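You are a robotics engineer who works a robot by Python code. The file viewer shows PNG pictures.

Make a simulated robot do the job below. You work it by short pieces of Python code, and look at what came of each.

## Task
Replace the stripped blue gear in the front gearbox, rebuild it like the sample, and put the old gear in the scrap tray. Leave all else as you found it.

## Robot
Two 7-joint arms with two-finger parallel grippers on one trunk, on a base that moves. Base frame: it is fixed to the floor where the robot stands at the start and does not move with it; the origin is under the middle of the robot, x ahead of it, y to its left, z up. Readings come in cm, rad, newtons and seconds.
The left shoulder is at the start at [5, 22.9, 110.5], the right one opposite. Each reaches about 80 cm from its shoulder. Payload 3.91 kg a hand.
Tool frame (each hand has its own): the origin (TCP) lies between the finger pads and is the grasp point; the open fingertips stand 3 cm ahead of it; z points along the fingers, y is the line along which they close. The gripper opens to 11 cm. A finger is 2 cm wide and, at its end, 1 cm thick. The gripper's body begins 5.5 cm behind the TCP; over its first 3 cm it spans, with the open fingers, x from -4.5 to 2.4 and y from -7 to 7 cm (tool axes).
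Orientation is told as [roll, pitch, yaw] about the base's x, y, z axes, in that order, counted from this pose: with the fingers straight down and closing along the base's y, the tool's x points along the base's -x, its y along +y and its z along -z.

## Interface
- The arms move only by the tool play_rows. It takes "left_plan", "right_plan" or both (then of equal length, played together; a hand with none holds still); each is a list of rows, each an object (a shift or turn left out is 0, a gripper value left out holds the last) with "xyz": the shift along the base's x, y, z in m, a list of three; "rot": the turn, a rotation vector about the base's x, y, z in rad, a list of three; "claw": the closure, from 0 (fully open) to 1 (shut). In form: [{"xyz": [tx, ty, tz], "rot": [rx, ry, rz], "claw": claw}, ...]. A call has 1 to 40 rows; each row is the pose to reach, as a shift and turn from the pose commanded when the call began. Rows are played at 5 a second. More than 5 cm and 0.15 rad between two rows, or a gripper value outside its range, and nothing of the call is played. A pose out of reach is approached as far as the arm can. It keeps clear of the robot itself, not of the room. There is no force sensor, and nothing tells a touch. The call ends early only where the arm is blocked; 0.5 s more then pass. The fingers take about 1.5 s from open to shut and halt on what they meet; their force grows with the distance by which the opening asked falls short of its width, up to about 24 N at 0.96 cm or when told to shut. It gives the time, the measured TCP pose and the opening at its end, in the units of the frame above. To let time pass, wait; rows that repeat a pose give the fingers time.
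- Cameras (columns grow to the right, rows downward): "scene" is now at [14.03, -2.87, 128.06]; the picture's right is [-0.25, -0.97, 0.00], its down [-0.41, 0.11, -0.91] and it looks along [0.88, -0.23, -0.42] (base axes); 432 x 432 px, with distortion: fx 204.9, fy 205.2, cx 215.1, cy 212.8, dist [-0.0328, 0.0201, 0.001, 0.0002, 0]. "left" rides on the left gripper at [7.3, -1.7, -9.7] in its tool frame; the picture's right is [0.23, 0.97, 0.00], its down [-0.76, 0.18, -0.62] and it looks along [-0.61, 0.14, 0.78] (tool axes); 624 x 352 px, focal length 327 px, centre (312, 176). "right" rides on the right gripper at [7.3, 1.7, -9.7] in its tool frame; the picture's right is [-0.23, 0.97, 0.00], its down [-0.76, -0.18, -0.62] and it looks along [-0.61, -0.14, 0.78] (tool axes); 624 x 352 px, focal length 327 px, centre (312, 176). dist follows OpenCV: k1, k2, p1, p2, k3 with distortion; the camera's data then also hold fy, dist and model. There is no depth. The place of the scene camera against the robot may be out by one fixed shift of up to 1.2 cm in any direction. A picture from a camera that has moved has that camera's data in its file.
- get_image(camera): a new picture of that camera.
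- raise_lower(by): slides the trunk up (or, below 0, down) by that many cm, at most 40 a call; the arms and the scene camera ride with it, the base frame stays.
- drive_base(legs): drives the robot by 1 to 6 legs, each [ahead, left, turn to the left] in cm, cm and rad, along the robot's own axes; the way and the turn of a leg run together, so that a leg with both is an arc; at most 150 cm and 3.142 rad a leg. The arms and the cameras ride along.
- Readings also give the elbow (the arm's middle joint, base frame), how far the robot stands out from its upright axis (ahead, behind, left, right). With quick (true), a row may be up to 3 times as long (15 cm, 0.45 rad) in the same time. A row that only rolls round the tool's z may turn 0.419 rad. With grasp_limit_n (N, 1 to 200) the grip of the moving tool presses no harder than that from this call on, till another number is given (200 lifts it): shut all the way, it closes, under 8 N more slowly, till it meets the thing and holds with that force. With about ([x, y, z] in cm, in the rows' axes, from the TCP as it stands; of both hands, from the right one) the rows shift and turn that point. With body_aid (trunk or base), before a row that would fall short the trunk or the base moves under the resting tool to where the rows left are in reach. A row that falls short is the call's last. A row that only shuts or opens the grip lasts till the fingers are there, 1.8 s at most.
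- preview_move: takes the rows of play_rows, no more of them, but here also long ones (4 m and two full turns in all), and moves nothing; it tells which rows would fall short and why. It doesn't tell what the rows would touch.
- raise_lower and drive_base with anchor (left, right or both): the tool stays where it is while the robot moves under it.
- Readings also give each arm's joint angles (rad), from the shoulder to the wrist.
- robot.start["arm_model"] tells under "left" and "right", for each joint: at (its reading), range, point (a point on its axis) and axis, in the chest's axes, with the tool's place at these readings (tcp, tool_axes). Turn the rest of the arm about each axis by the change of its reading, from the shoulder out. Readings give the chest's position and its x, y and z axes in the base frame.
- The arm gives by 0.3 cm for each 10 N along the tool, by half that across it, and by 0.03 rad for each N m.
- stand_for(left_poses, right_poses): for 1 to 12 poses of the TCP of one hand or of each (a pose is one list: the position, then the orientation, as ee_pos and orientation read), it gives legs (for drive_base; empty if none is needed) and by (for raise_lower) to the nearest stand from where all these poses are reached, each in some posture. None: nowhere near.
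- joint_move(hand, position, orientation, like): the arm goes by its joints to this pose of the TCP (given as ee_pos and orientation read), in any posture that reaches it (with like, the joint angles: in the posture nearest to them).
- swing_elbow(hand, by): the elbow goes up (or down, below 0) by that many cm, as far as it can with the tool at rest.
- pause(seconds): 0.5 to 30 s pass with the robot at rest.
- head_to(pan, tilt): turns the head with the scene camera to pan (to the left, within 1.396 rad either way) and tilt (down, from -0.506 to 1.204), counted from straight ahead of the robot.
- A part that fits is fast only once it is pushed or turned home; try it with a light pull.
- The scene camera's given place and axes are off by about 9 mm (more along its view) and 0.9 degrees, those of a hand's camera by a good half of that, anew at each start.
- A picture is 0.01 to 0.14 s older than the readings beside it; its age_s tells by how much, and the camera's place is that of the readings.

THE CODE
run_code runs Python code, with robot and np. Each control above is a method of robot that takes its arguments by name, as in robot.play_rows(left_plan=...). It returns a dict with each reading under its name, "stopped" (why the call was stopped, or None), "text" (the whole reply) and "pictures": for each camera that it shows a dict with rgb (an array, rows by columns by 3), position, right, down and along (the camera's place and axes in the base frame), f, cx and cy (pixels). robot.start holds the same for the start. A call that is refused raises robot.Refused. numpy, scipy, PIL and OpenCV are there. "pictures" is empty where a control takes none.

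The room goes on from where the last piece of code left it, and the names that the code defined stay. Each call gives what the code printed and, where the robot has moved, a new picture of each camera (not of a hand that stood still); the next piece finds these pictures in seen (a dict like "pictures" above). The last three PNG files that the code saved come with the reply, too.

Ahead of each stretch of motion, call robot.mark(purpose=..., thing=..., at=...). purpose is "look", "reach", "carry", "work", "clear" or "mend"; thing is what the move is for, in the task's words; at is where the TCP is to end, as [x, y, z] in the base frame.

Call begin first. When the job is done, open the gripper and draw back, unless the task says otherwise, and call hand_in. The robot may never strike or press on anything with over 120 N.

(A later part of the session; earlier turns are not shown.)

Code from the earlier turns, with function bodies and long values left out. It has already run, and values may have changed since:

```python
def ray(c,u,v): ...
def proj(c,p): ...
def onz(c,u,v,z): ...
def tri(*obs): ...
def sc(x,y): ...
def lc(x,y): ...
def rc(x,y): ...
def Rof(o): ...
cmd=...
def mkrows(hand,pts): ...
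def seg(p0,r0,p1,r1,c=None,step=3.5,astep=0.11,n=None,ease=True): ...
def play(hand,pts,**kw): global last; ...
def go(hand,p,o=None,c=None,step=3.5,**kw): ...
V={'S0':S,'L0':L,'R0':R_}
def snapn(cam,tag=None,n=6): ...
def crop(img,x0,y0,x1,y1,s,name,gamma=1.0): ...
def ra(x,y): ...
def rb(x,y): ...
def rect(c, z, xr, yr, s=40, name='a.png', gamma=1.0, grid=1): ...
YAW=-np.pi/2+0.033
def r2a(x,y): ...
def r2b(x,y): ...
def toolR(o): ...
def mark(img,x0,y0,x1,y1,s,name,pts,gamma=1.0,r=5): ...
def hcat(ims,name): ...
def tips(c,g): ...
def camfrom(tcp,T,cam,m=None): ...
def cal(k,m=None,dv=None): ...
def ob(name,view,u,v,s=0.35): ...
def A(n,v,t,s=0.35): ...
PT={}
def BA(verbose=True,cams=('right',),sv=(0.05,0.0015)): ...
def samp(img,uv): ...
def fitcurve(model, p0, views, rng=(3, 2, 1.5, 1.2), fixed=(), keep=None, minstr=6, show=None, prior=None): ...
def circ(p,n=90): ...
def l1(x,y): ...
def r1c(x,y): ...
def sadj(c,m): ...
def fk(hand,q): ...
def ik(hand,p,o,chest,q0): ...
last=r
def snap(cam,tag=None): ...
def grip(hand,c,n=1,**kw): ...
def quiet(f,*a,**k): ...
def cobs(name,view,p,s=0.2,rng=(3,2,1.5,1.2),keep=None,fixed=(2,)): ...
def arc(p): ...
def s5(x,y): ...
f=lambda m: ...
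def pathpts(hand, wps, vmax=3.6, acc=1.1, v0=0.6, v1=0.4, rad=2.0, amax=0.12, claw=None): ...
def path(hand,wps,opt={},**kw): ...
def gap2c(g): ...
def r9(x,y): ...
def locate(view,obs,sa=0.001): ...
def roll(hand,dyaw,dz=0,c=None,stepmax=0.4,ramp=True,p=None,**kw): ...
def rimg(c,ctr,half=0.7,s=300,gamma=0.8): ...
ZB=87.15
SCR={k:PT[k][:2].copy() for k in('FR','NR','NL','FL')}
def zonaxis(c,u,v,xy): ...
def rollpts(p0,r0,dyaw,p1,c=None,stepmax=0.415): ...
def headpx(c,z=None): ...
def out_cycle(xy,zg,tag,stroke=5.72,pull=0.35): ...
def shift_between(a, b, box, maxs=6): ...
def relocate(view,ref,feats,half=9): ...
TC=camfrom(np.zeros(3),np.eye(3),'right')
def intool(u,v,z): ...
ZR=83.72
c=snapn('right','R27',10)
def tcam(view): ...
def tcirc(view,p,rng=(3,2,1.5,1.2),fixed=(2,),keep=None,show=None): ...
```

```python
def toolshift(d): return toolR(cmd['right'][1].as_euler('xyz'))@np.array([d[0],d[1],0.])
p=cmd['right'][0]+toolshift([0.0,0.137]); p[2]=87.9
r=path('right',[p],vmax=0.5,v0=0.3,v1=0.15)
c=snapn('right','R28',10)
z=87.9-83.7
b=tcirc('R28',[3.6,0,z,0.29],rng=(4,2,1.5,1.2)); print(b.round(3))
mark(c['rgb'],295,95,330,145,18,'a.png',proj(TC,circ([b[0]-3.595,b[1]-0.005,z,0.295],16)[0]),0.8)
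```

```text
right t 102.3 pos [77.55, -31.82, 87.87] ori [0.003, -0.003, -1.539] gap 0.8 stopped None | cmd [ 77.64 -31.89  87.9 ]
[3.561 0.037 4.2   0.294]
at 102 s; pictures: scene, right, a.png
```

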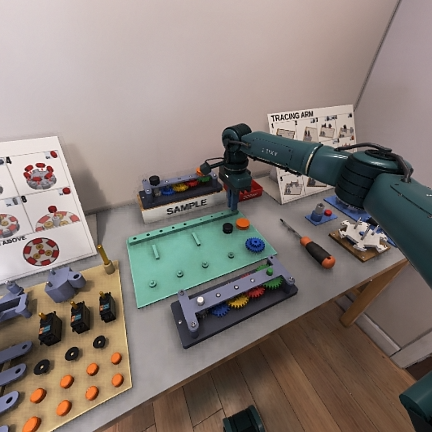

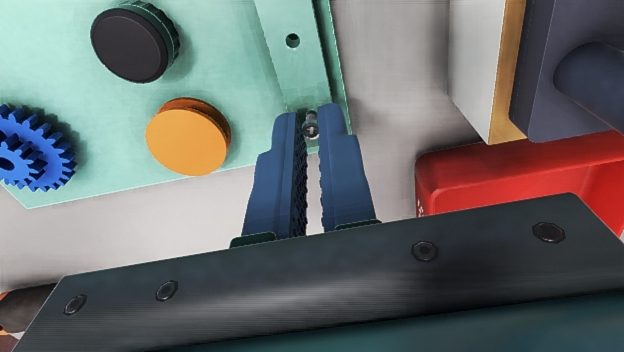

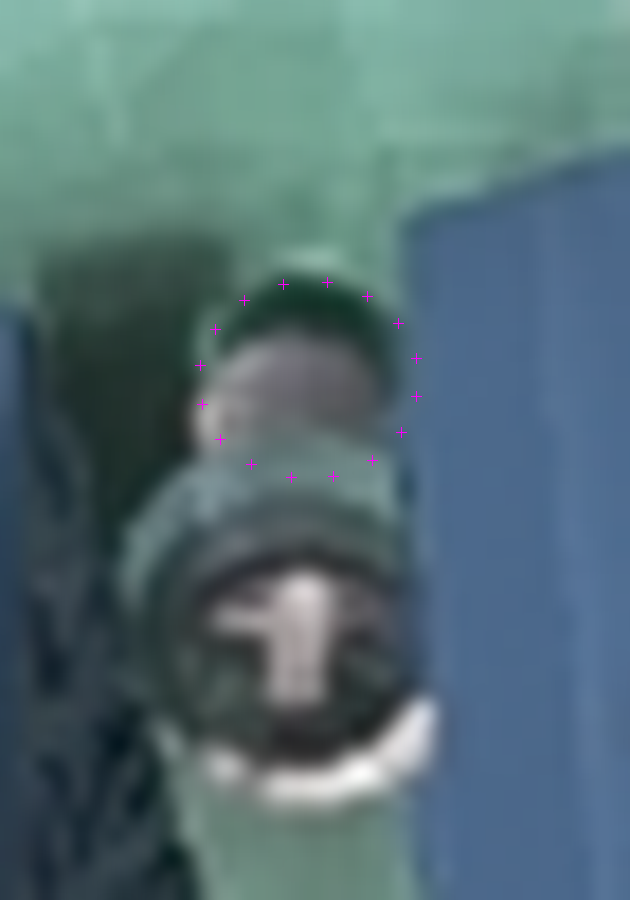

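```python
p=cmd['right'][0]+toolshift([0.0,0.035]); p1=p.copy(); p1[2]=87.7; p[2]=86.88
rr=cmd['right'][1]
r=play('right',[(p1,rr,None)]+seg(p1,rr,p,rr,n=4,ease=False))
c=snapn('right','R29',10)
b=tcirc('R29',[3.6,0,86.88-83.7,0.29],rng=(4,2,1.5,1.2)); print(b.round(3))
hcat([mark(V[k]['rgb'],295,100,330,150,14,None,[],0.8) for k in('R28','R29')],'a.png')
```

```text
right t 103.5 pos [77.65, -31.97, 86.9] ori [0.003, -0.002, -1.539] gap 0.8 stopped None | cmd [ 77.67 -31.88  86.88]
[3.552 0.019 3.18  0.292]
at 104 s; pictures: scene, right, a.png
```

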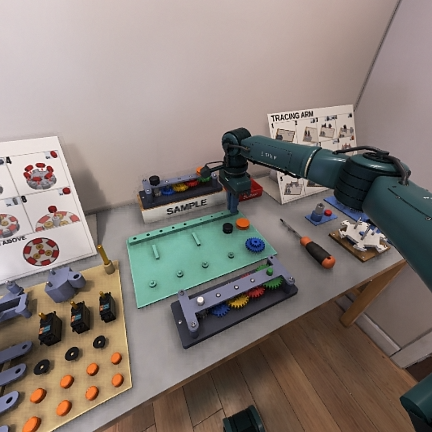

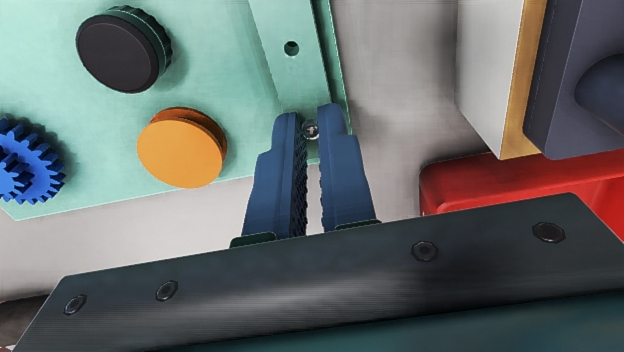

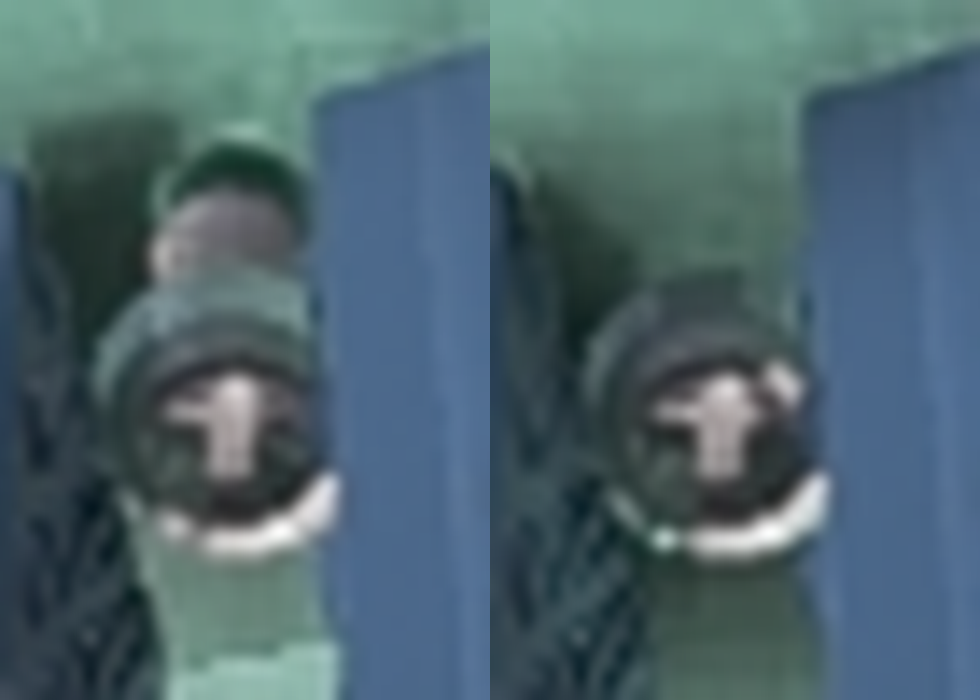

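```python
PARK={'FR':cmd['right'][0].copy()}
robot.mark(purpose='clear',thing='far right screw',at=[77.67,-31.88,90])
r=grip('right',gap2c(1.6)); snapn('right','R30',4)
def Y(y): return [0,0,y]
robot.mark(purpose='reach',thing='near right screw of the bridge',at=[*SCR['NR'].round(2),90.2])
p=cmd['right'][0]
r=path('right',[p+[0,0,4.5],([68,-31.3,92.5],Y(-2.3)),([58,-30.8,92.7],Y(-3.7)),([*SCR['NR'],92.3],Y(-5.08)),[*SCR['NR'],91.0]],rad=[2.5,3,3,1],amax=0.27,opt=dict(quick=True))
print(r['right_joint angles'])
c=snapn('right','NRa',8)
hcat([mark(V['R30']['rgb'],295,100,330,150,12,None,[],0.8),mark(c['rgb'],285,95,340,150,12,None,proj(TC,[[0,0,91.0-87.52]]),0.8)],'a.png')
```

```text
right t 104.1 pos [77.65, -31.97, 86.9] ori [0.003, -0.003, -1.539] gap 1.63 stopped None | cmd [ 77.67 -31.88  86.88]
right t 108.1 pos [48.11, -30.3, 90.91] ori [0.006, -0.004, 1.199] gap 1.63 stopped None | cmd [ 48.21 -30.27  91.  ]
[1.393, 1.375, -1.393, 2.402, -1.585, 1.597, 2.964]
at 108 s; pictures: scene, right, a.png
```

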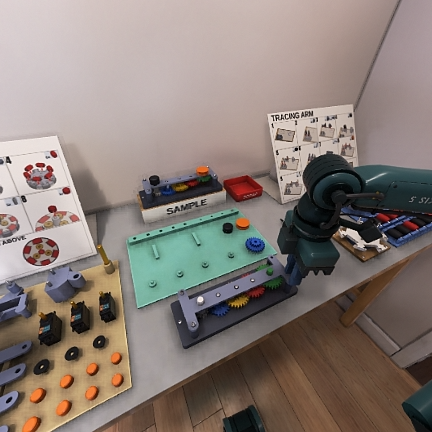

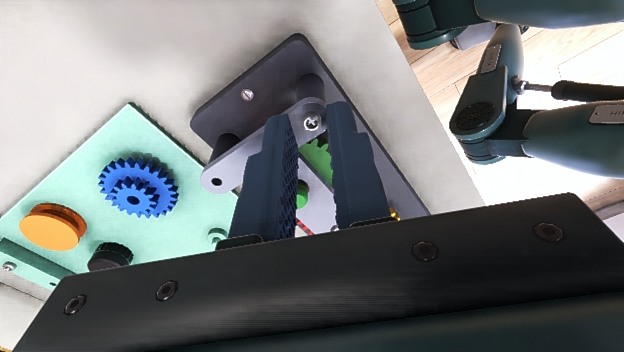

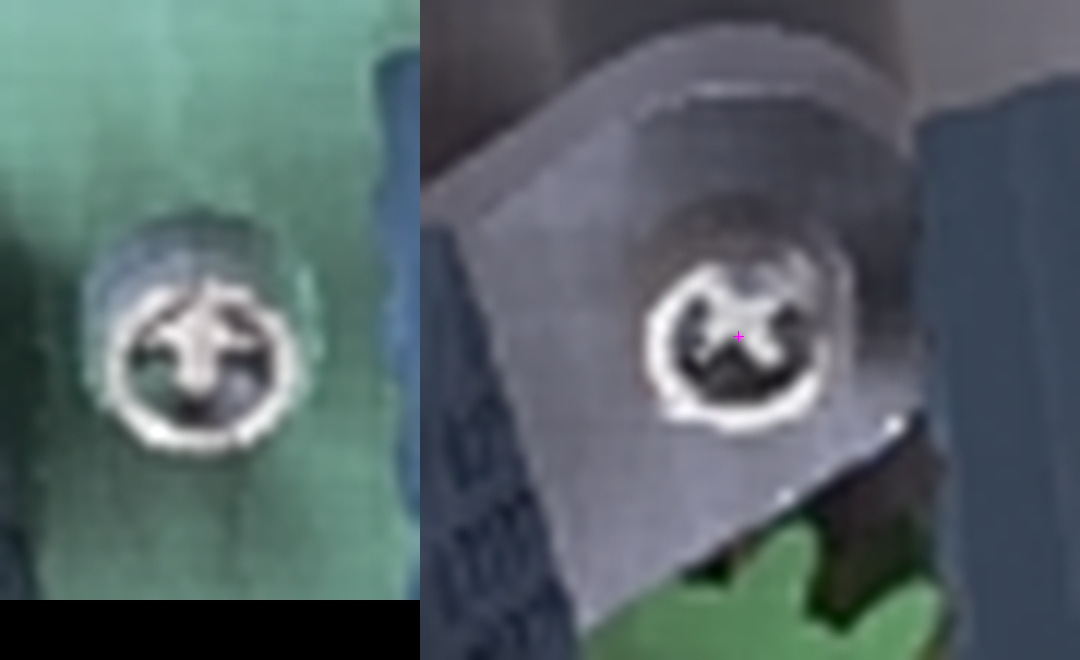

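```python
def first_stroke(name,zg=90.2,stroke=5.86):
    p,rr=cmd['right']; q=np.array([*SCR[name],zg])
    r=quiet(play,'right',seg(p,rr,q,rr,n=3)); snapn('right',name+'1o',4)
    r=quiet(grip,'right',1.0); g=r['right_finger_gap']; z0=r['right_ee_pos'][2]
    r=quiet(play,'right',rollpts(q,rr,stroke,q+[0,0,0.08])); snapn('right',name+'1c',4)
    print(name,'t',r['time_s'],'gap',g,r['right_finger_gap'],'z0',z0,'end',r['right_ee_pos'],r['right_joint angles'][6],r['stopped'])
robot.mark(purpose='work',thing='unscrew the near right screw',at=[*SCR['NR'].round(2),90.6])
first_stroke('NR')
r=out_cycle(SCR['NR'],90.27,'NR2',stroke=5.83,pull=0.08)
hcat([mark(V[k]['rgb'],295,108,330,152,9,None,[],0.7) for k in('NR1o','NR1c','NR2o','NR2c')],'a.png')
```

```text
NR t 113.4 gap 0.76 0.76 z0 90.3 end [48.26, -30.34, 90.33] -2.899 None
NR2 t 121.9 gap 0.79 0.79 z0 90.21 end [48.1, -30.35, 90.41] [-0.001, -0.005, 0.782] dz 0.2 None
at 122 s; pictures: scene, right, a.png
```

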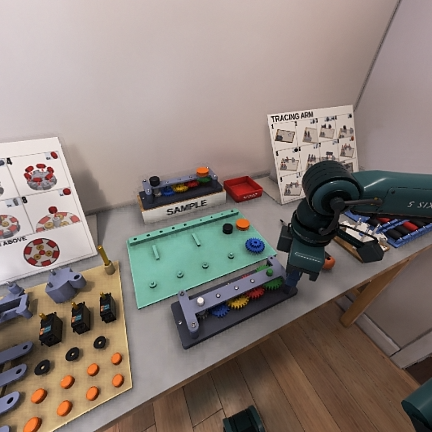

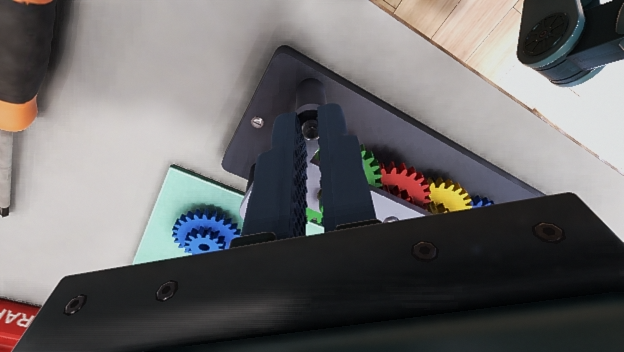

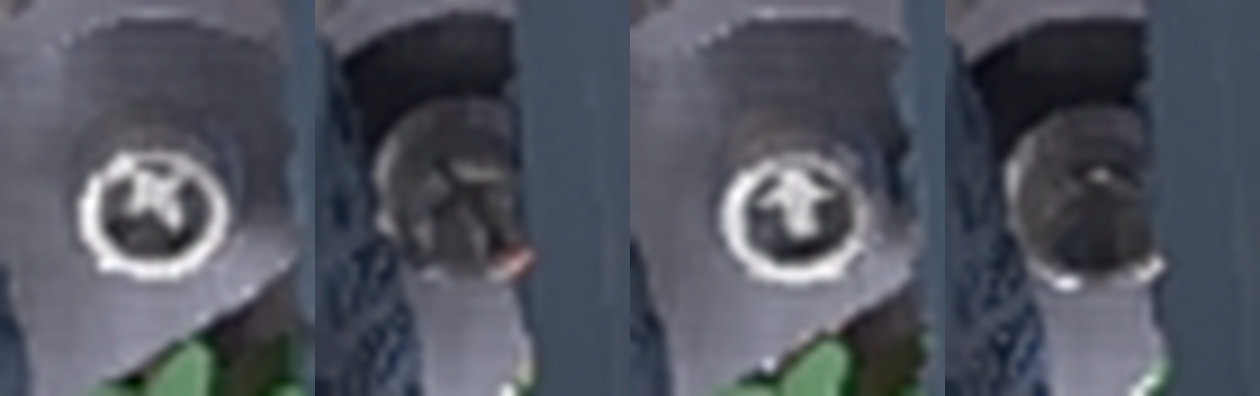

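```python
def finish_out(name,start=3):
    ims=[]
    for i in range(start,9):
        r=out_cycle(SCR[name],90.2+0.07*(i-1),f'{name}{i}',stroke=5.83,pull=0.08 if i<6 else 0.37)
        ims+=[mark(V[f'{name}{i}{k}']['rgb'],295,108,330,152,4,None,[],0.7) for k in 'oc']
        if r is None or r['stopped']: break
        if i>=6 and cmd['right'][0][2]-r['right_ee_pos'][2]<0.14: break
    hcat(ims,'a.png'); print(cmd['right'][0]); mark(V[f'{name}{i}c']['rgb'],290,92,335,150,12,'b.png',[],0.7)
finish_out('NR')
```

```text
NR3 t 130.1 gap 0.83 0.83 z0 90.38 end [48.24, -30.3, 90.5] [0.004, 0.001, 0.785] dz 0.12 None
NR4 t 138.4 gap 0.83 0.83 z0 90.48 end [48.22, -30.3, 90.66] [0.006, 0.001, 0.782] dz 0.18 None
NR5 t 146.6 gap 0.82 0.82 z0 90.47 end [48.2, -30.33, 90.41] [0.006, 0.0, 0.78] dz -0.06 None
NR6 t 155.0 gap 0.79 0.79 z0 90.66 end [48.32, -30.3, 90.94] [0.005, -0.003, 0.781] dz 0.28 None
[ 48.20844432 -30.27434654  90.92      ]
at 155 s; pictures: scene, right, a.png, b.png
```

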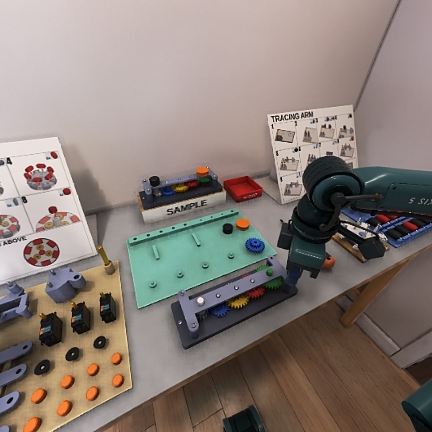

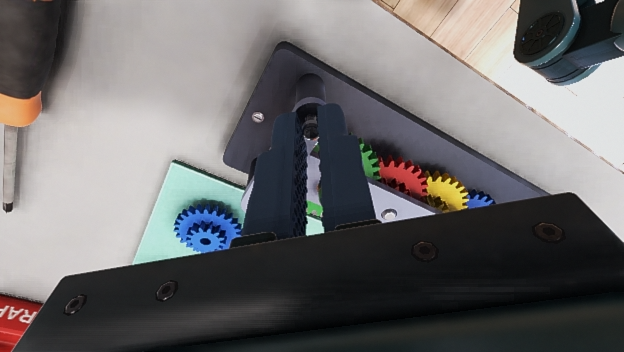

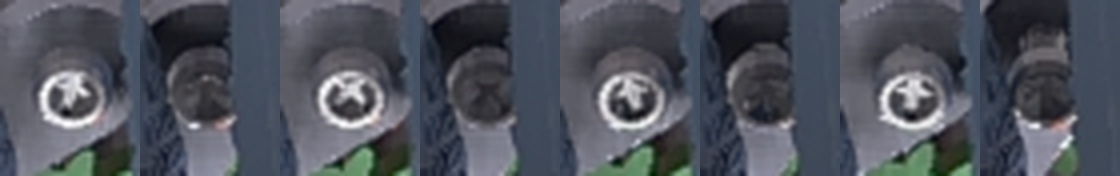

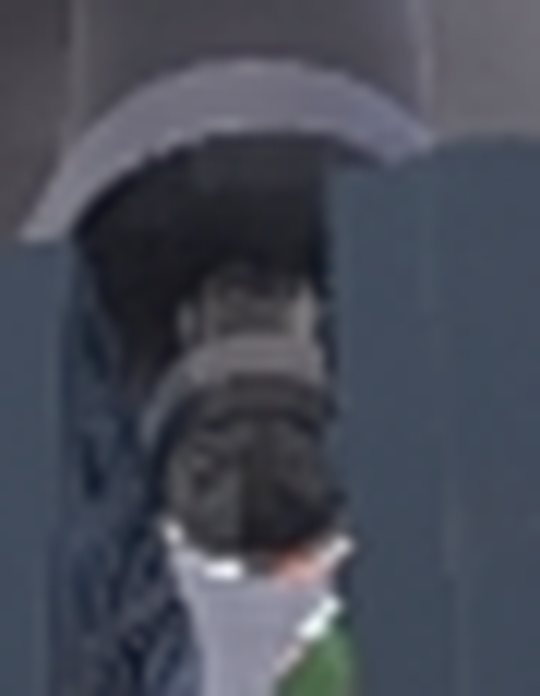

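```python
XT=toolR([0,0,YAW])[:,0]
def railcmd(k): return np.array([77.65,-31.89,0])+XT*3.595*k
def to_rail(name,k):
    h=railcmd(k); p=cmd['right'][0]; y0=cmd['right'][1].as_euler('xyz')[2]
    robot.mark(purpose='carry',thing='screw to the rail of the mat',at=[*h[:2].round(2),86.88])
    r=path('right',[p+[0,0,2.8],([*h[:2],92],Y(YAW)),[*h[:2],88.25]],rad=[1.0,2.5],v0=0.3,amax=0.2,opt=dict(quick=True))
    return railcheck(name+'r')
def railcheck(tag):
    c=snapn('right',tag,10); z=cmd['right'][0][2]-ZR+0.02
    b=tcirc(tag,[3.6,0,z,0.29],rng=(5,2,1.5,1.2)); a=tcirc(tag,[b[0]-3.595,b[1],z,0.295],rng=(2,1.5,1.2),fixed=(2,3),keep=lambda i,X,uv:(uv[:,0]<316.5)&(uv[:,1]<112.5))
    print('neighbour',b.round(3),'-> target',(b[:2]-[3.595,0.005]).round(3),' own arc',a.round(3))
    mark(c['rgb'],295,95,330,145,18,'a.png',np.vstack([proj(TC,circ(a,16)[0]),proj(TC,[[0,0,2.74],[0,0,3.9],[0.2,0,3.9],[0,0.2,3.9],[0,-0.2,3.9]])]),0.8)
    return a,b
a,b=to_rail('NR',1)
```

```text
right t 158.8 pos [77.6, -28.28, 88.21] ori [0.002, -0.004, -1.538] gap 0.79 stopped None | cmd [ 77.53 -28.3   88.25]
neighbour [ 3.536 -0.025  4.55   0.293] -> target [-0.059 -0.03 ]  own arc [-0.048 -0.041  4.55   0.295]
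at 159 s; pictures: scene, right, a.png
```

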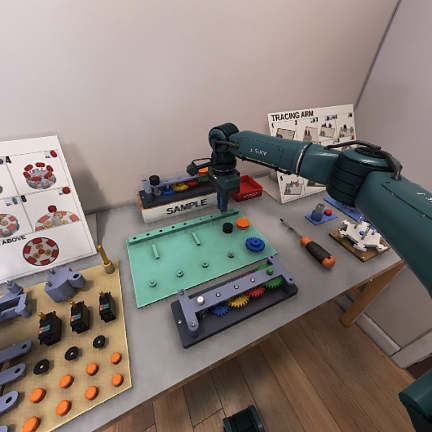

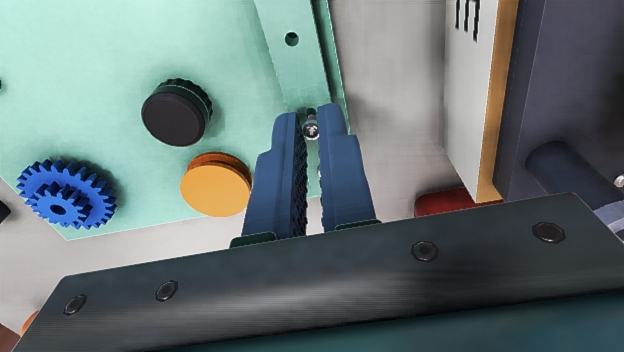

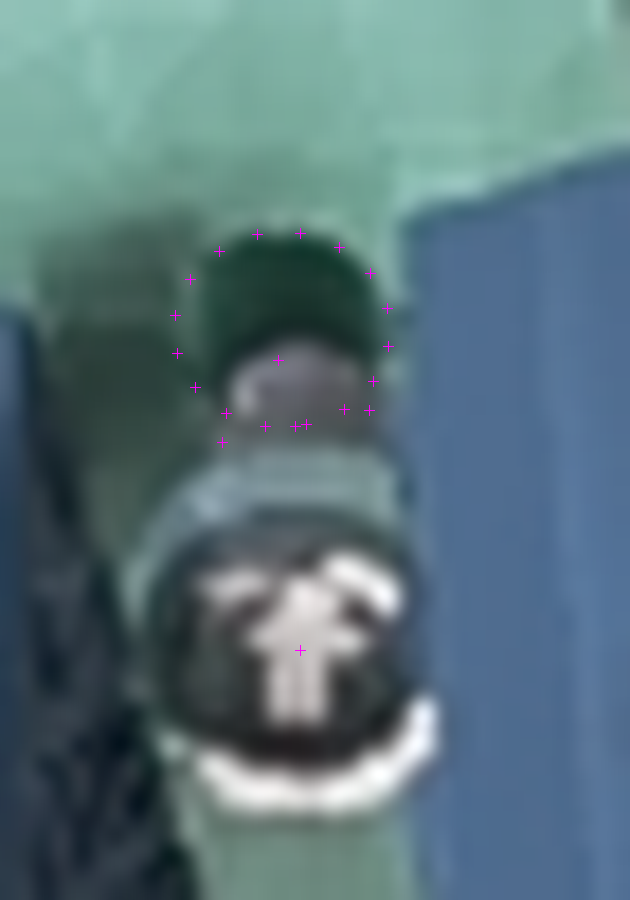

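```python
def rail_insert(name,d):
    p=cmd['right'][0]+toolshift(d); p1=p.copy(); p1[2]=87.8; p[2]=86.88; rr=cmd['right'][1]
    r=play('right',seg(cmd['right'][0],rr,p1,rr,n=2,ease=False)+seg(p1,rr,p,rr,n=4,ease=False))
    c=snapn('right',name+'ri',6); PARK[name]=cmd['right'][0].copy()
    hcat([mark(V[k]['rgb'],295,100,330,150,12,None,[],0.8) for k in(name+'r',name+'ri')],'a.png')
    print(tcirc(name+'ri',[3.6,0,3.18,0.29],rng=(4,2,1.5,1.2)).round(3))
rail_insert('NR',[0,-0.03])
```

```text
right t 160.2 pos [77.46, -28.35, 86.82] ori [0.002, -0.004, -1.536] gap 0.79 stopped None | cmd [ 77.5  -28.3   86.88]
[3.589 0.047 3.18  0.292]
at 160 s; pictures: scene, right, a.png
```

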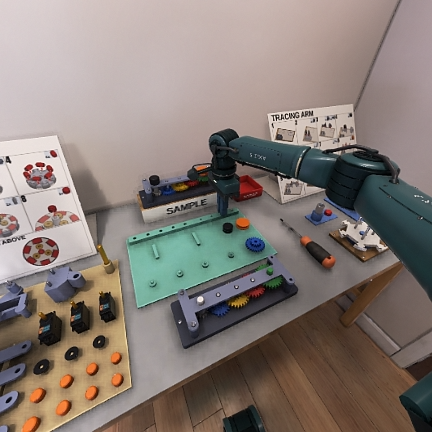

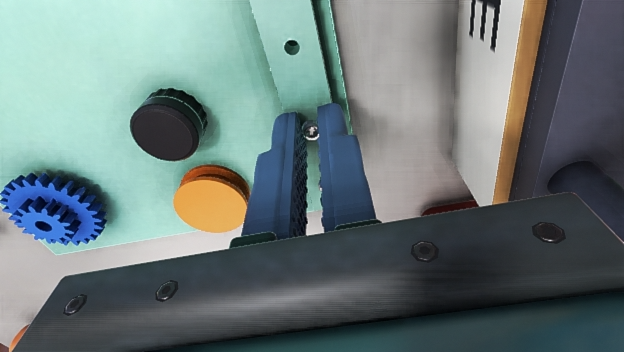

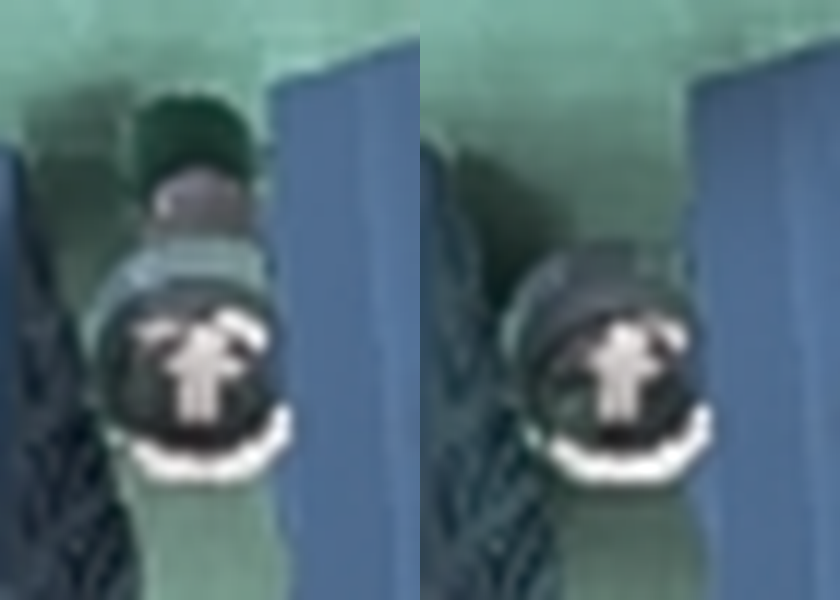

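```python
def q7at(xy,z=90.3):
    q,_=ik('right',np.array([*xy,z]),[0,0,YAW],np.array(last['chest position']),np.array([1.42,1.0,-1.45,2.2,-1.62,1.58,-0.4])); return q[6]
print([q7at(SCR[k]) for k in SCR])
def to_screw(name,prev):
    p=cmd['right'][0]
    robot.mark(purpose='clear',thing='screw in the rail',at=(p+[0,0,4]).round(2).tolist())
    r=grip('right',gap2c(1.6)); snapn('right',prev+'ro',4)
    y1=YAW-(2.88-q7at(SCR[name])); t=np.array([*SCR[name],92.5])
    robot.mark(purpose='reach',thing='next screw of the bridge',at=[*SCR[name].round(2),90.2])
    a=p+[0,0,4.5]
    r=path('right',[a,(a+(t-a)*0.33+[0,0,0.8],Y(YAW+(y1-YAW)*0.22)),(a+(t-a)*0.66+[0,0,0.5],Y(YAW+(y1-YAW)*0.6)),(t,Y(y1)),[*SCR[name],91.0]],rad=[2.5,3,3,1],amax=0.27,opt=dict(quick=True))
    print(r['right_joint angles'])
    c=snapn('right',name+'a',8)
    hcat([mark(V[prev+'ro']['rgb'],295,100,330,150,12,None,[],0.8),mark(c['rgb'],285,95,340,150,12,None,proj(TC,[[0,0,91.0-87.52]]),0.8)],'a.png')
to_screw('FL','NR')
```

```text
[np.float64(-0.65), np.float64(-0.58), np.float64(0.13), np.float64(-0.07)]
right t 160.8 pos [77.45, -28.35, 86.82] ori [0.002, -0.004, -1.536] gap 1.58 stopped None | cmd [ 77.5  -28.3   86.88]
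right t 164.4 pos [54.11, -9.03, 90.91] ori [0.007, -0.003, 1.799] gap 1.58 stopped None | cmd [53.99 -8.99 91.  ]
[1.443, 0.527, -1.443, 2.058, -1.634, 1.677, 2.864]
at 164 s; pictures: scene, right, a.png
```

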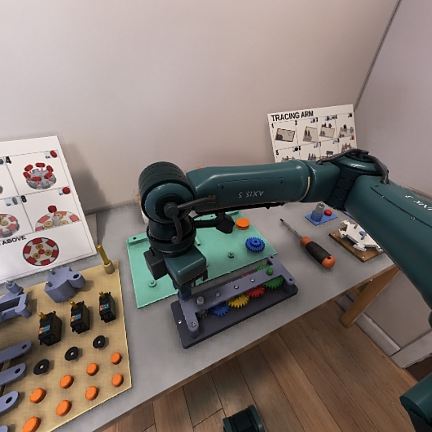

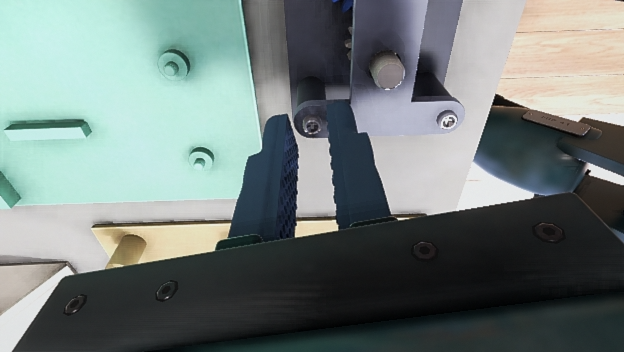

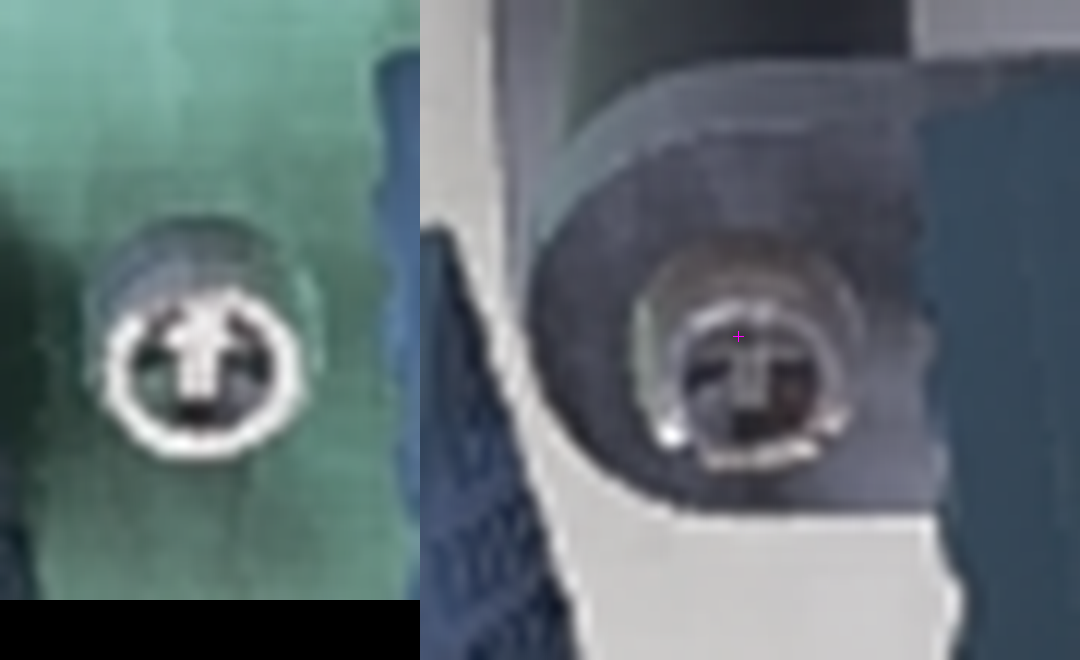

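```python
def usemeas(k,w=0.5):
    c=V[k]; c['cmdp']=c.get('cmdp',c['tcp'].copy()); c['ori']=c['mori']; c['tcp']=c['meas']*w+c['cmdp']*(1-w)
usemeas('FLa')
hcat([mark(V['FLa']['rgb'],430,103,466,139,12,None,[]),mark(V['FLa']['rgb'],152,45,196,85,10,None,[]),mark(V['FLa']['rgb'],182,140,222,180,10,None,[])],'a.png')
hcat([mark(V['R10']['rgb'],358,35,396,70,12,None,[]),mark(V['R12']['rgb'],348,15,386,50,12,None,[]),mark(V['R12']['rgb'],220,45,255,80,12,None,[])],'b.png')
```

```text
at 164 s; pictures: a.png, b.png
```

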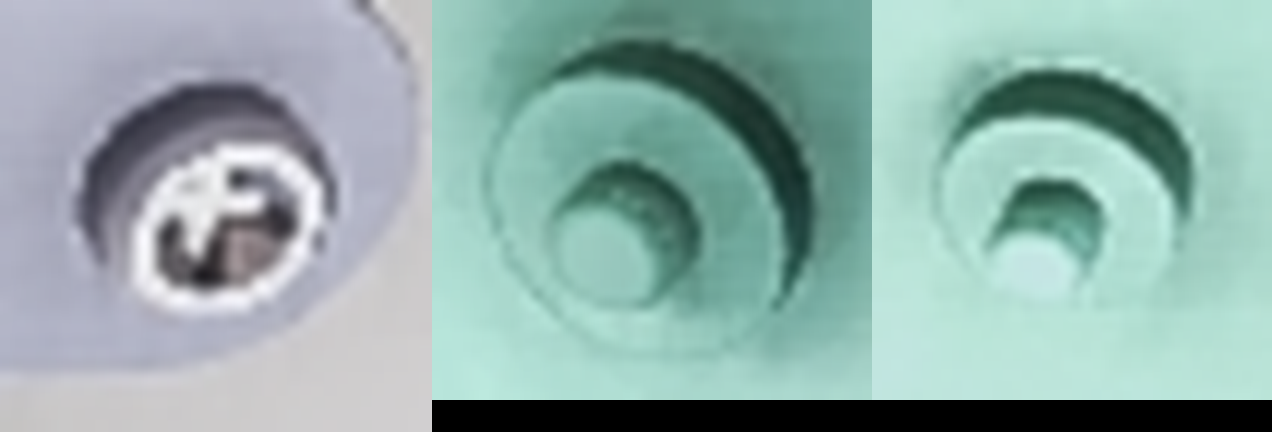

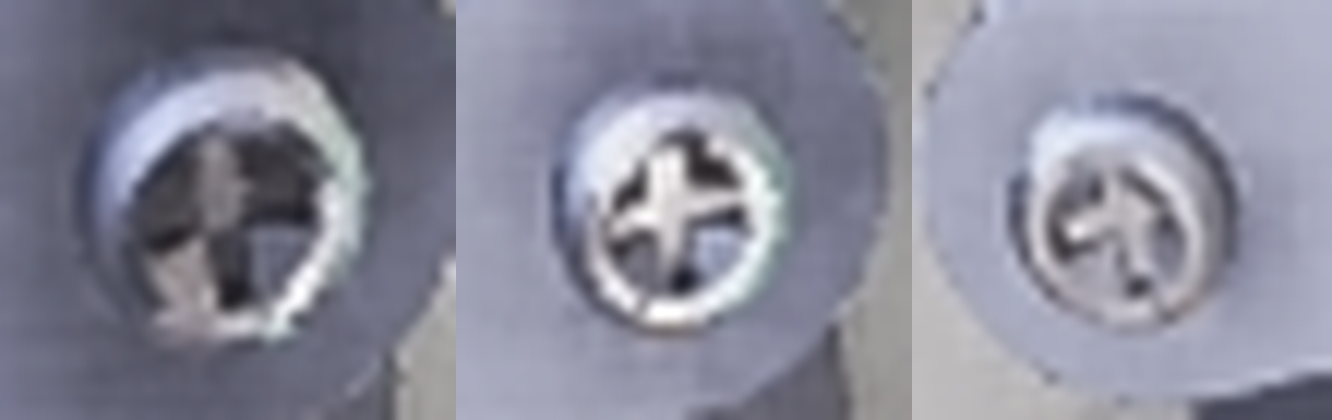

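```python
ob('NL','FLa',430+228/12,103+230/12,0.3);ob('FL','FLa',285+330/12,95+382/12,0.3)
ob('peg4','FLa',152+20.4,45+21.4,0.3);ob('peg5','FLa',182+18.6,140+21.2,0.4)
ob('FL','R12',348+224/12,15+215/12,0.3);ob('NL','R12',220+206/12,45+233/12,0.3);ob('FL','R10',358+233/12,35+218/12,0.4)
ob('peg4','R9',440+237/5,22/5,0.5);ob('peg3','R9',440+190/5,508/5,0.3);ob('peg2','R9',440+153/5,902/5,0.4)
ob('peg3','R1',225+723/4,130+89/4,0.5);ob('peg4','L1',885/5,110+522/5,0.6);ob('peg5','L1',1187/5,110+560/5,0.6)
cobs('bluehole','R10',[50.96,-15.25,87.15,0.47],rng=(3,2,1.5))
for v in ['R12','R16','R14','R22']:
    cobs('peg2',v,[62.1,-23.82,82.9,0.8],rng=(4,2,1.5),s=0.4,fixed=(2,3))
cobs('peg3','R12',[61.85,-16.7,82.9,0.8],rng=(4,2,1.5),s=0.4,fixed=(2,3))
cobs('new','R14',[62.19,-30.95,84.63,0.4],rng=(5,3,2,1.5))
usemeas('R27');usemeas('NRa');cobs('new','NRa',[62.19,-30.95,84.63,0.4],rng=(5,3,2,1.5));ob('NR','NRa',285+(740-420)/12,95+343/12,0.3)
BA(cams=('right','left'),sv=(0.06,0.0012))
TC=camfrom(np.zeros(3),np.eye(3),'right')
```

```text
bluehole R10 [ 50.992 -15.109  87.15    0.448]
peg2 R12 [ 62.094 -23.925  82.9     0.8  ]
peg2 R16 [ 62.104 -23.924  82.9     0.8  ]
peg2 R14 [ 61.943 -23.93   82.9     0.8  ]
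peg2 R22 [ 62.102 -23.782  82.9     0.8  ]
peg3 R12 [ 61.854 -16.715  82.9     0.8  ]
new R14 [ 62.318 -30.955  84.63    0.4  ]
new NRa [ 62.041 -30.941  84.63    0.398]
cost 111.4 n 148 finger [0.964 3.003 0.072]
mount right [ 1.496e-01 -6.940e-02 -2.003e-01 -1.240e-02  4.900e-03 -2.000e-04] +- [0.0283 0.021  0.0763 0.001  0.0015 0.0011]
mount left [ 3.172e-01 -6.121e-01  9.030e-02  4.000e-04 -9.600e-03  7.900e-03] +- [0.0493 0.0516 0.084  0.0027 0.0032 0.002 ]
FLa [ 0.0145 -0.0755 -0.0041 -0.0002 -0.      0.    ]
L1 [-0.0205  0.0669 -0.0769  0.0003 -0.0003 -0.0004]
NRa [ 0.0421 -0.0165  0.043  -0.0001 -0.0003 -0.0002]
R0 [ 0.0544  0.0365  0.0721  0.0007 -0.0009 -0.    ]
R1 [ 0.0033  0.0254  0.0736  0.0011  0.0002 -0.0006]
R10 [-0.0254 -0.0599  0.0482 -0.0001  0.     -0.    ]
R12 [-0.0177 -0.0045 -0.0003  0.0003 -0.      0.0003]
R14 [-0.0075  0.0715  0.0352 -0.0001  0.0001 -0.0003]
R16 [-0.0191  0.0005 -0.0394  0.0001  0.0002  0.0002]
R19 [ 0.038   0.0006 -0.0658  0.0001  0.     -0.0001]
R2 [-0.0191  0.1017  0.0862  0.0002 -0.0004  0.0006]
R20 [-0.0122 -0.0092 -0.0676  0.0001  0.0004  0.0008]
R22 [-8.800e-03  9.000e-04 -1.255e-01 -1.000e-04  2.000e-04 -4.000e-04]
R23 [ 0.0087 -0.0102 -0.1137 -0.0005  0.     -0.0006]
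R24 [-0.0524 -0.0413  0.0237 -0.0002 -0.     -0.0002]
R27 [-0.0303  0.0037  0.0339  0.      0.0003 -0.    ]
R3 [ 0.021  -0.0324  0.0408 -0.0004 -0.0004 -0.0006]
R4 [-0.0252 -0.0229  0.0041 -0.0001  0.0002 -0.0005]
R6 [ 0.0252  0.0434  0.0711  0.0001 -0.0005  0.0012]
R7 [ 0.033  -0.0295 -0.0192  0.     -0.0001  0.0001]
R9 [-0.0022 -0.0494 -0.0194 -0.0001  0.0006  0.0002]
NR [ 48.19 -30.27  87.55] +- [0.02 0.02 0.08]
FR [ 54.61 -30.13  87.49] +- [0.02 0.03 0.09]
red [ 51.19 -22.95  87.36] +- [0.02 0.03 0.1 ]
orange [ 51.32 -27.17  88.8 ] +- [0.02 0.02 0.08]
new [ 62.21 -30.96  84.62] +- [0.02 0.02 0.08]
blue [ 50.96 -15.19  87.36] +- [0.03 0.03 0.08]
yel [ 51.09 -19.21  87.33] +- [0.03 0.03 0.08]
FL [54.   -8.94 87.57] +- [0.02 0.03 0.08]
matL [5.728e+01 7.000e-02 8.239e+01] +- [0.09 0.07 0.14]
peg2 [ 62.   -23.79  83.07] +- [0.02 0.02 0.08]
redhole [ 51.19 -22.98  87.15] +- [0.02 0.02 0.08]
matR [ 58.16 -35.43  82.47] +- [0.02 0.02 0.08]
NL [47.62 -9.13 87.59] +- [0.03 0.03 0.08]
bluehole [ 50.96 -15.21  87.17] +- [0.02 0.02 0.08]
yelhole [ 51.08 -19.22  87.17] +- [0.02 0.02 0.08]
peg4 [ 61.59 -10.24  83.09] +- [0.05 0.03 0.1 ]
peg5 [61.44 -3.77 82.97] +- [0.06 0.06 0.12]
peg3 [ 61.8  -16.59  83.04] +- [0.04 0.05 0.11]
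[('NR', 'R0', [0.4, 0.7]), ('peg2', 'L1', [-0.7, 0.9]), ('peg2', 'R1', [0.2, 0.7]), ('peg4', 'L1', [-1.3, 0.3]), ('fing', 7.71, [0.1, -0.9])]
at 164 s; pictures: none, as the robot has not moved
```

```python
SCR['FL']=PT['FL'][:2].copy();SCR['NL']=PT['NL'][:2].copy()
robot.mark(purpose='work',thing='unscrew the far left screw',at=[*SCR['FL'].round(2),90.6])
first_stroke('FL',zg=90.25,stroke=5.79)
r=out_cycle(SCR['FL'],90.3,'FL2',stroke=5.83,pull=0.08)
hcat([mark(V[k]['rgb'],295,108,330,152,9,None,[],0.7) for k in('FL1o','FL1c','FL2o','FL2c')],'a.png')
```

```text
FL t 169.3 gap 0.79 0.79 z0 90.15 end [53.99, -9.03, 90.4] -2.92 None
FL2 t 177.8 gap 0.79 0.79 z0 90.38 end [53.99, -9.03, 90.45] [0.001, -0.003, 1.305] dz 0.07 None
at 178 s; pictures: scene, right, a.png
```

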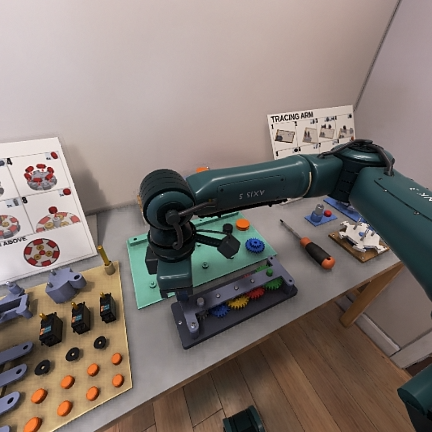

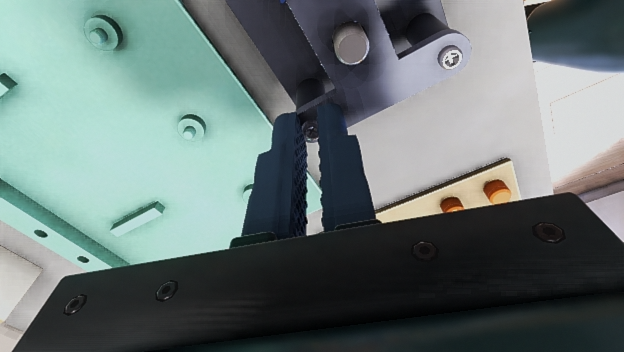

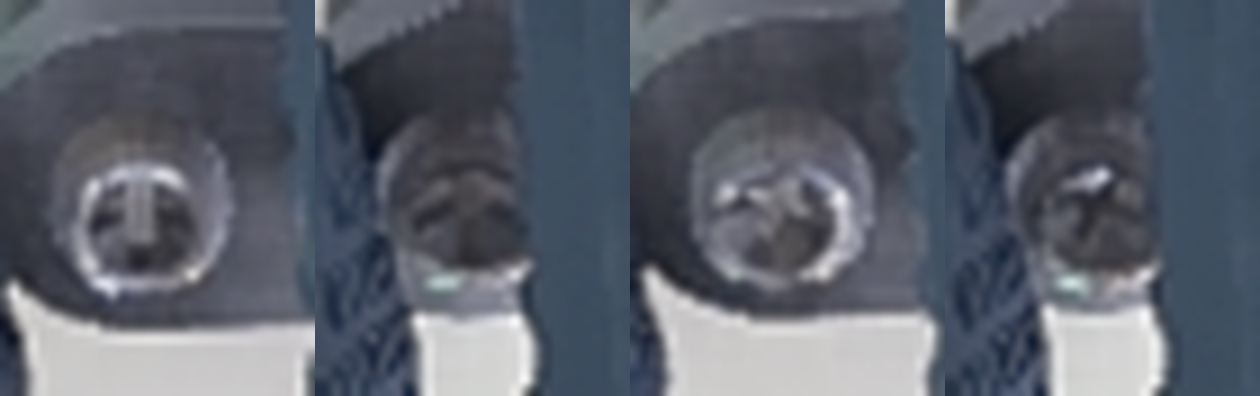

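```python
finish_out('FL')
```

```text
FL3 t 186.1 gap 0.82 0.81 z0 90.37 end [54.01, -8.99, 90.44] [-0.002, -0.002, 1.306] dz 0.07 None
FL4 t 194.4 gap 0.81 0.8 z0 90.58 end [54.11, -9.02, 90.66] [0.005, -0.004, 1.302] dz 0.08 None
FL5 t 202.8 gap 0.78 0.78 z0 90.64 end [54.11, -9.03, 90.71] [0.005, -0.004, 1.303] dz 0.07 None
FL6 t 211.1 gap 0.8 0.8 z0 90.7 end [54.05, -9.08, 91.02] [0.004, 0.0, 1.301] dz 0.32 None
[53.99985187 -8.93753624 90.92      ]
at 211 s; pictures: scene, right, a.png, b.png
```

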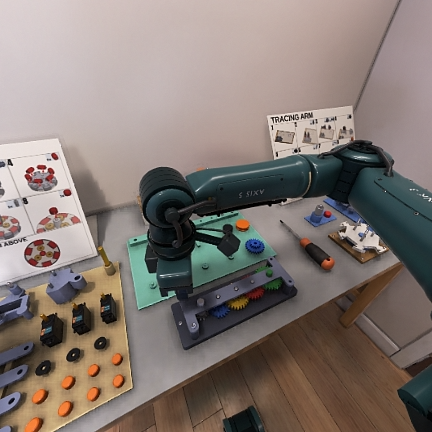

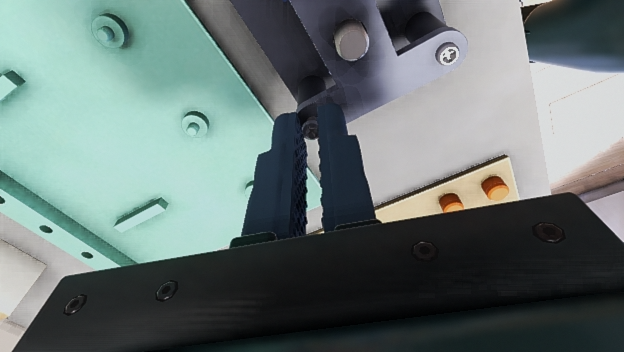

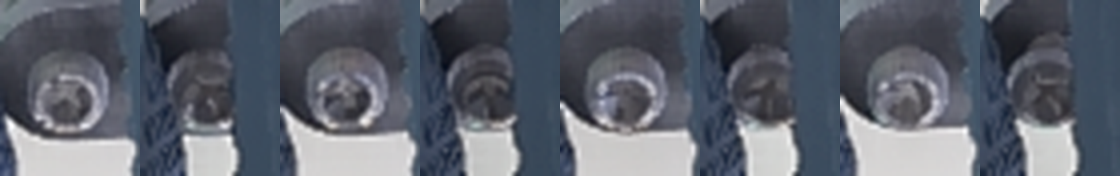

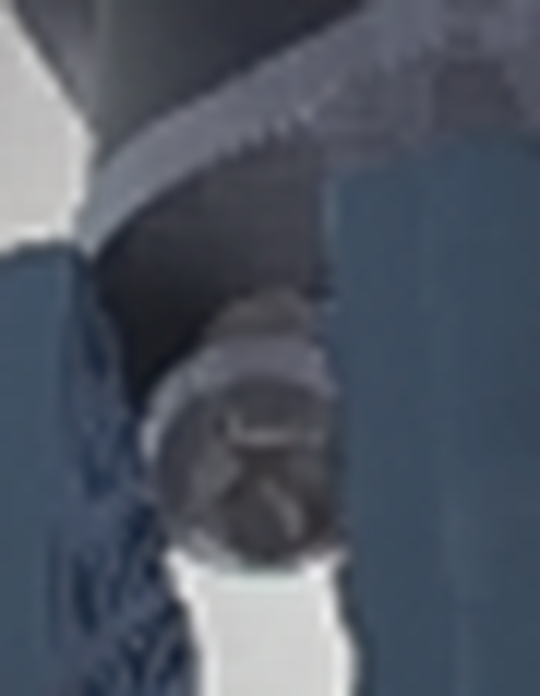

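```python
a,b=to_rail('FL',2)
```

```text
right t 215.6 pos [77.37, -24.78, 88.22] ori [0.003, -0.005, -1.535] gap 0.8 stopped None | cmd [ 77.41 -24.7   88.25]
neighbour [3.62e+00 2.00e-03 4.55e+00 2.93e-01] -> target [ 0.025 -0.003]  own arc [ 0.024 -0.019  4.55   0.295]
at 216 s; pictures: scene, right, a.png
```

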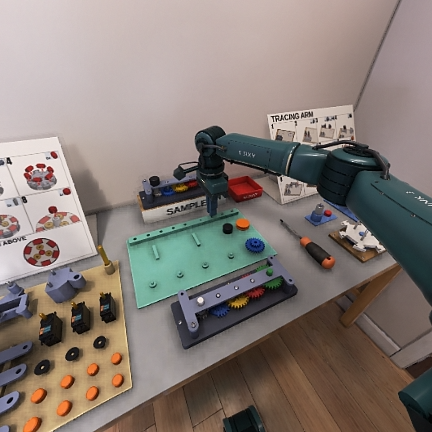

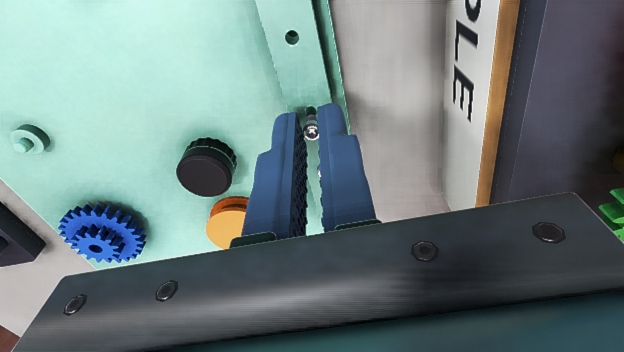

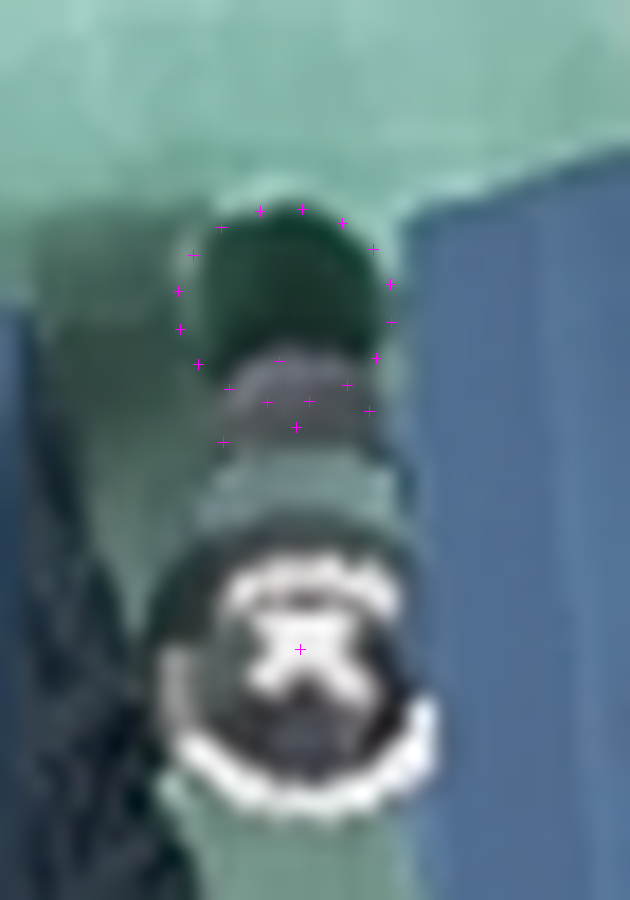

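```python
rail_insert('FL',[0.06,-0.01])
```

```text
right t 217.1 pos [77.42, -24.64, 87.01] ori [0.003, -0.005, -1.535] gap 0.8 stopped None | cmd [ 77.4  -24.64  86.88]
[3.514 0.046 3.18  0.295]
at 217 s; pictures: scene, right, a.png
```

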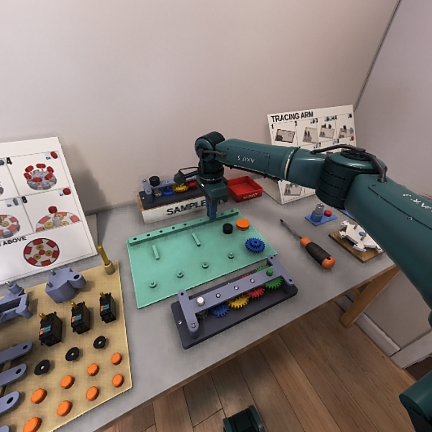

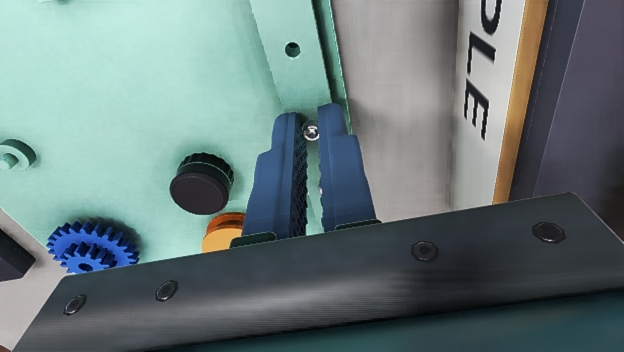

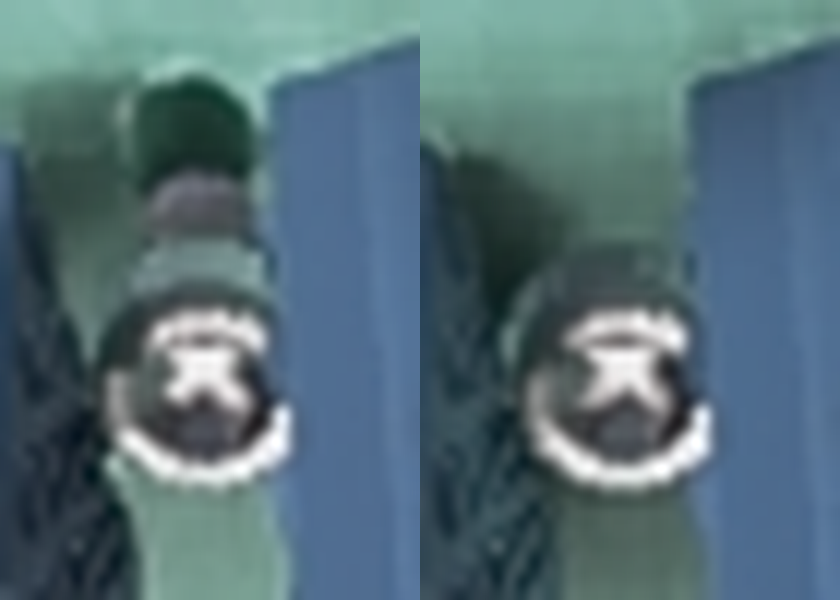

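```python
to_screw('NL','FL')
```

```text
right t 217.7 pos [77.42, -24.64, 87.01] ori [0.003, -0.005, -1.535] gap 1.59 stopped None | cmd [ 77.4  -24.64  86.88]
right t 221.4 pos [47.57, -9.18, 91.1] ori [0.003, -0.005, 1.999] gap 1.59 stopped None | cmd [47.62 -9.13 91.  ]
[1.482, 0.539, -1.506, 2.278, -1.613, 1.628, 2.88]
at 221 s; pictures: scene, right, a.png
```

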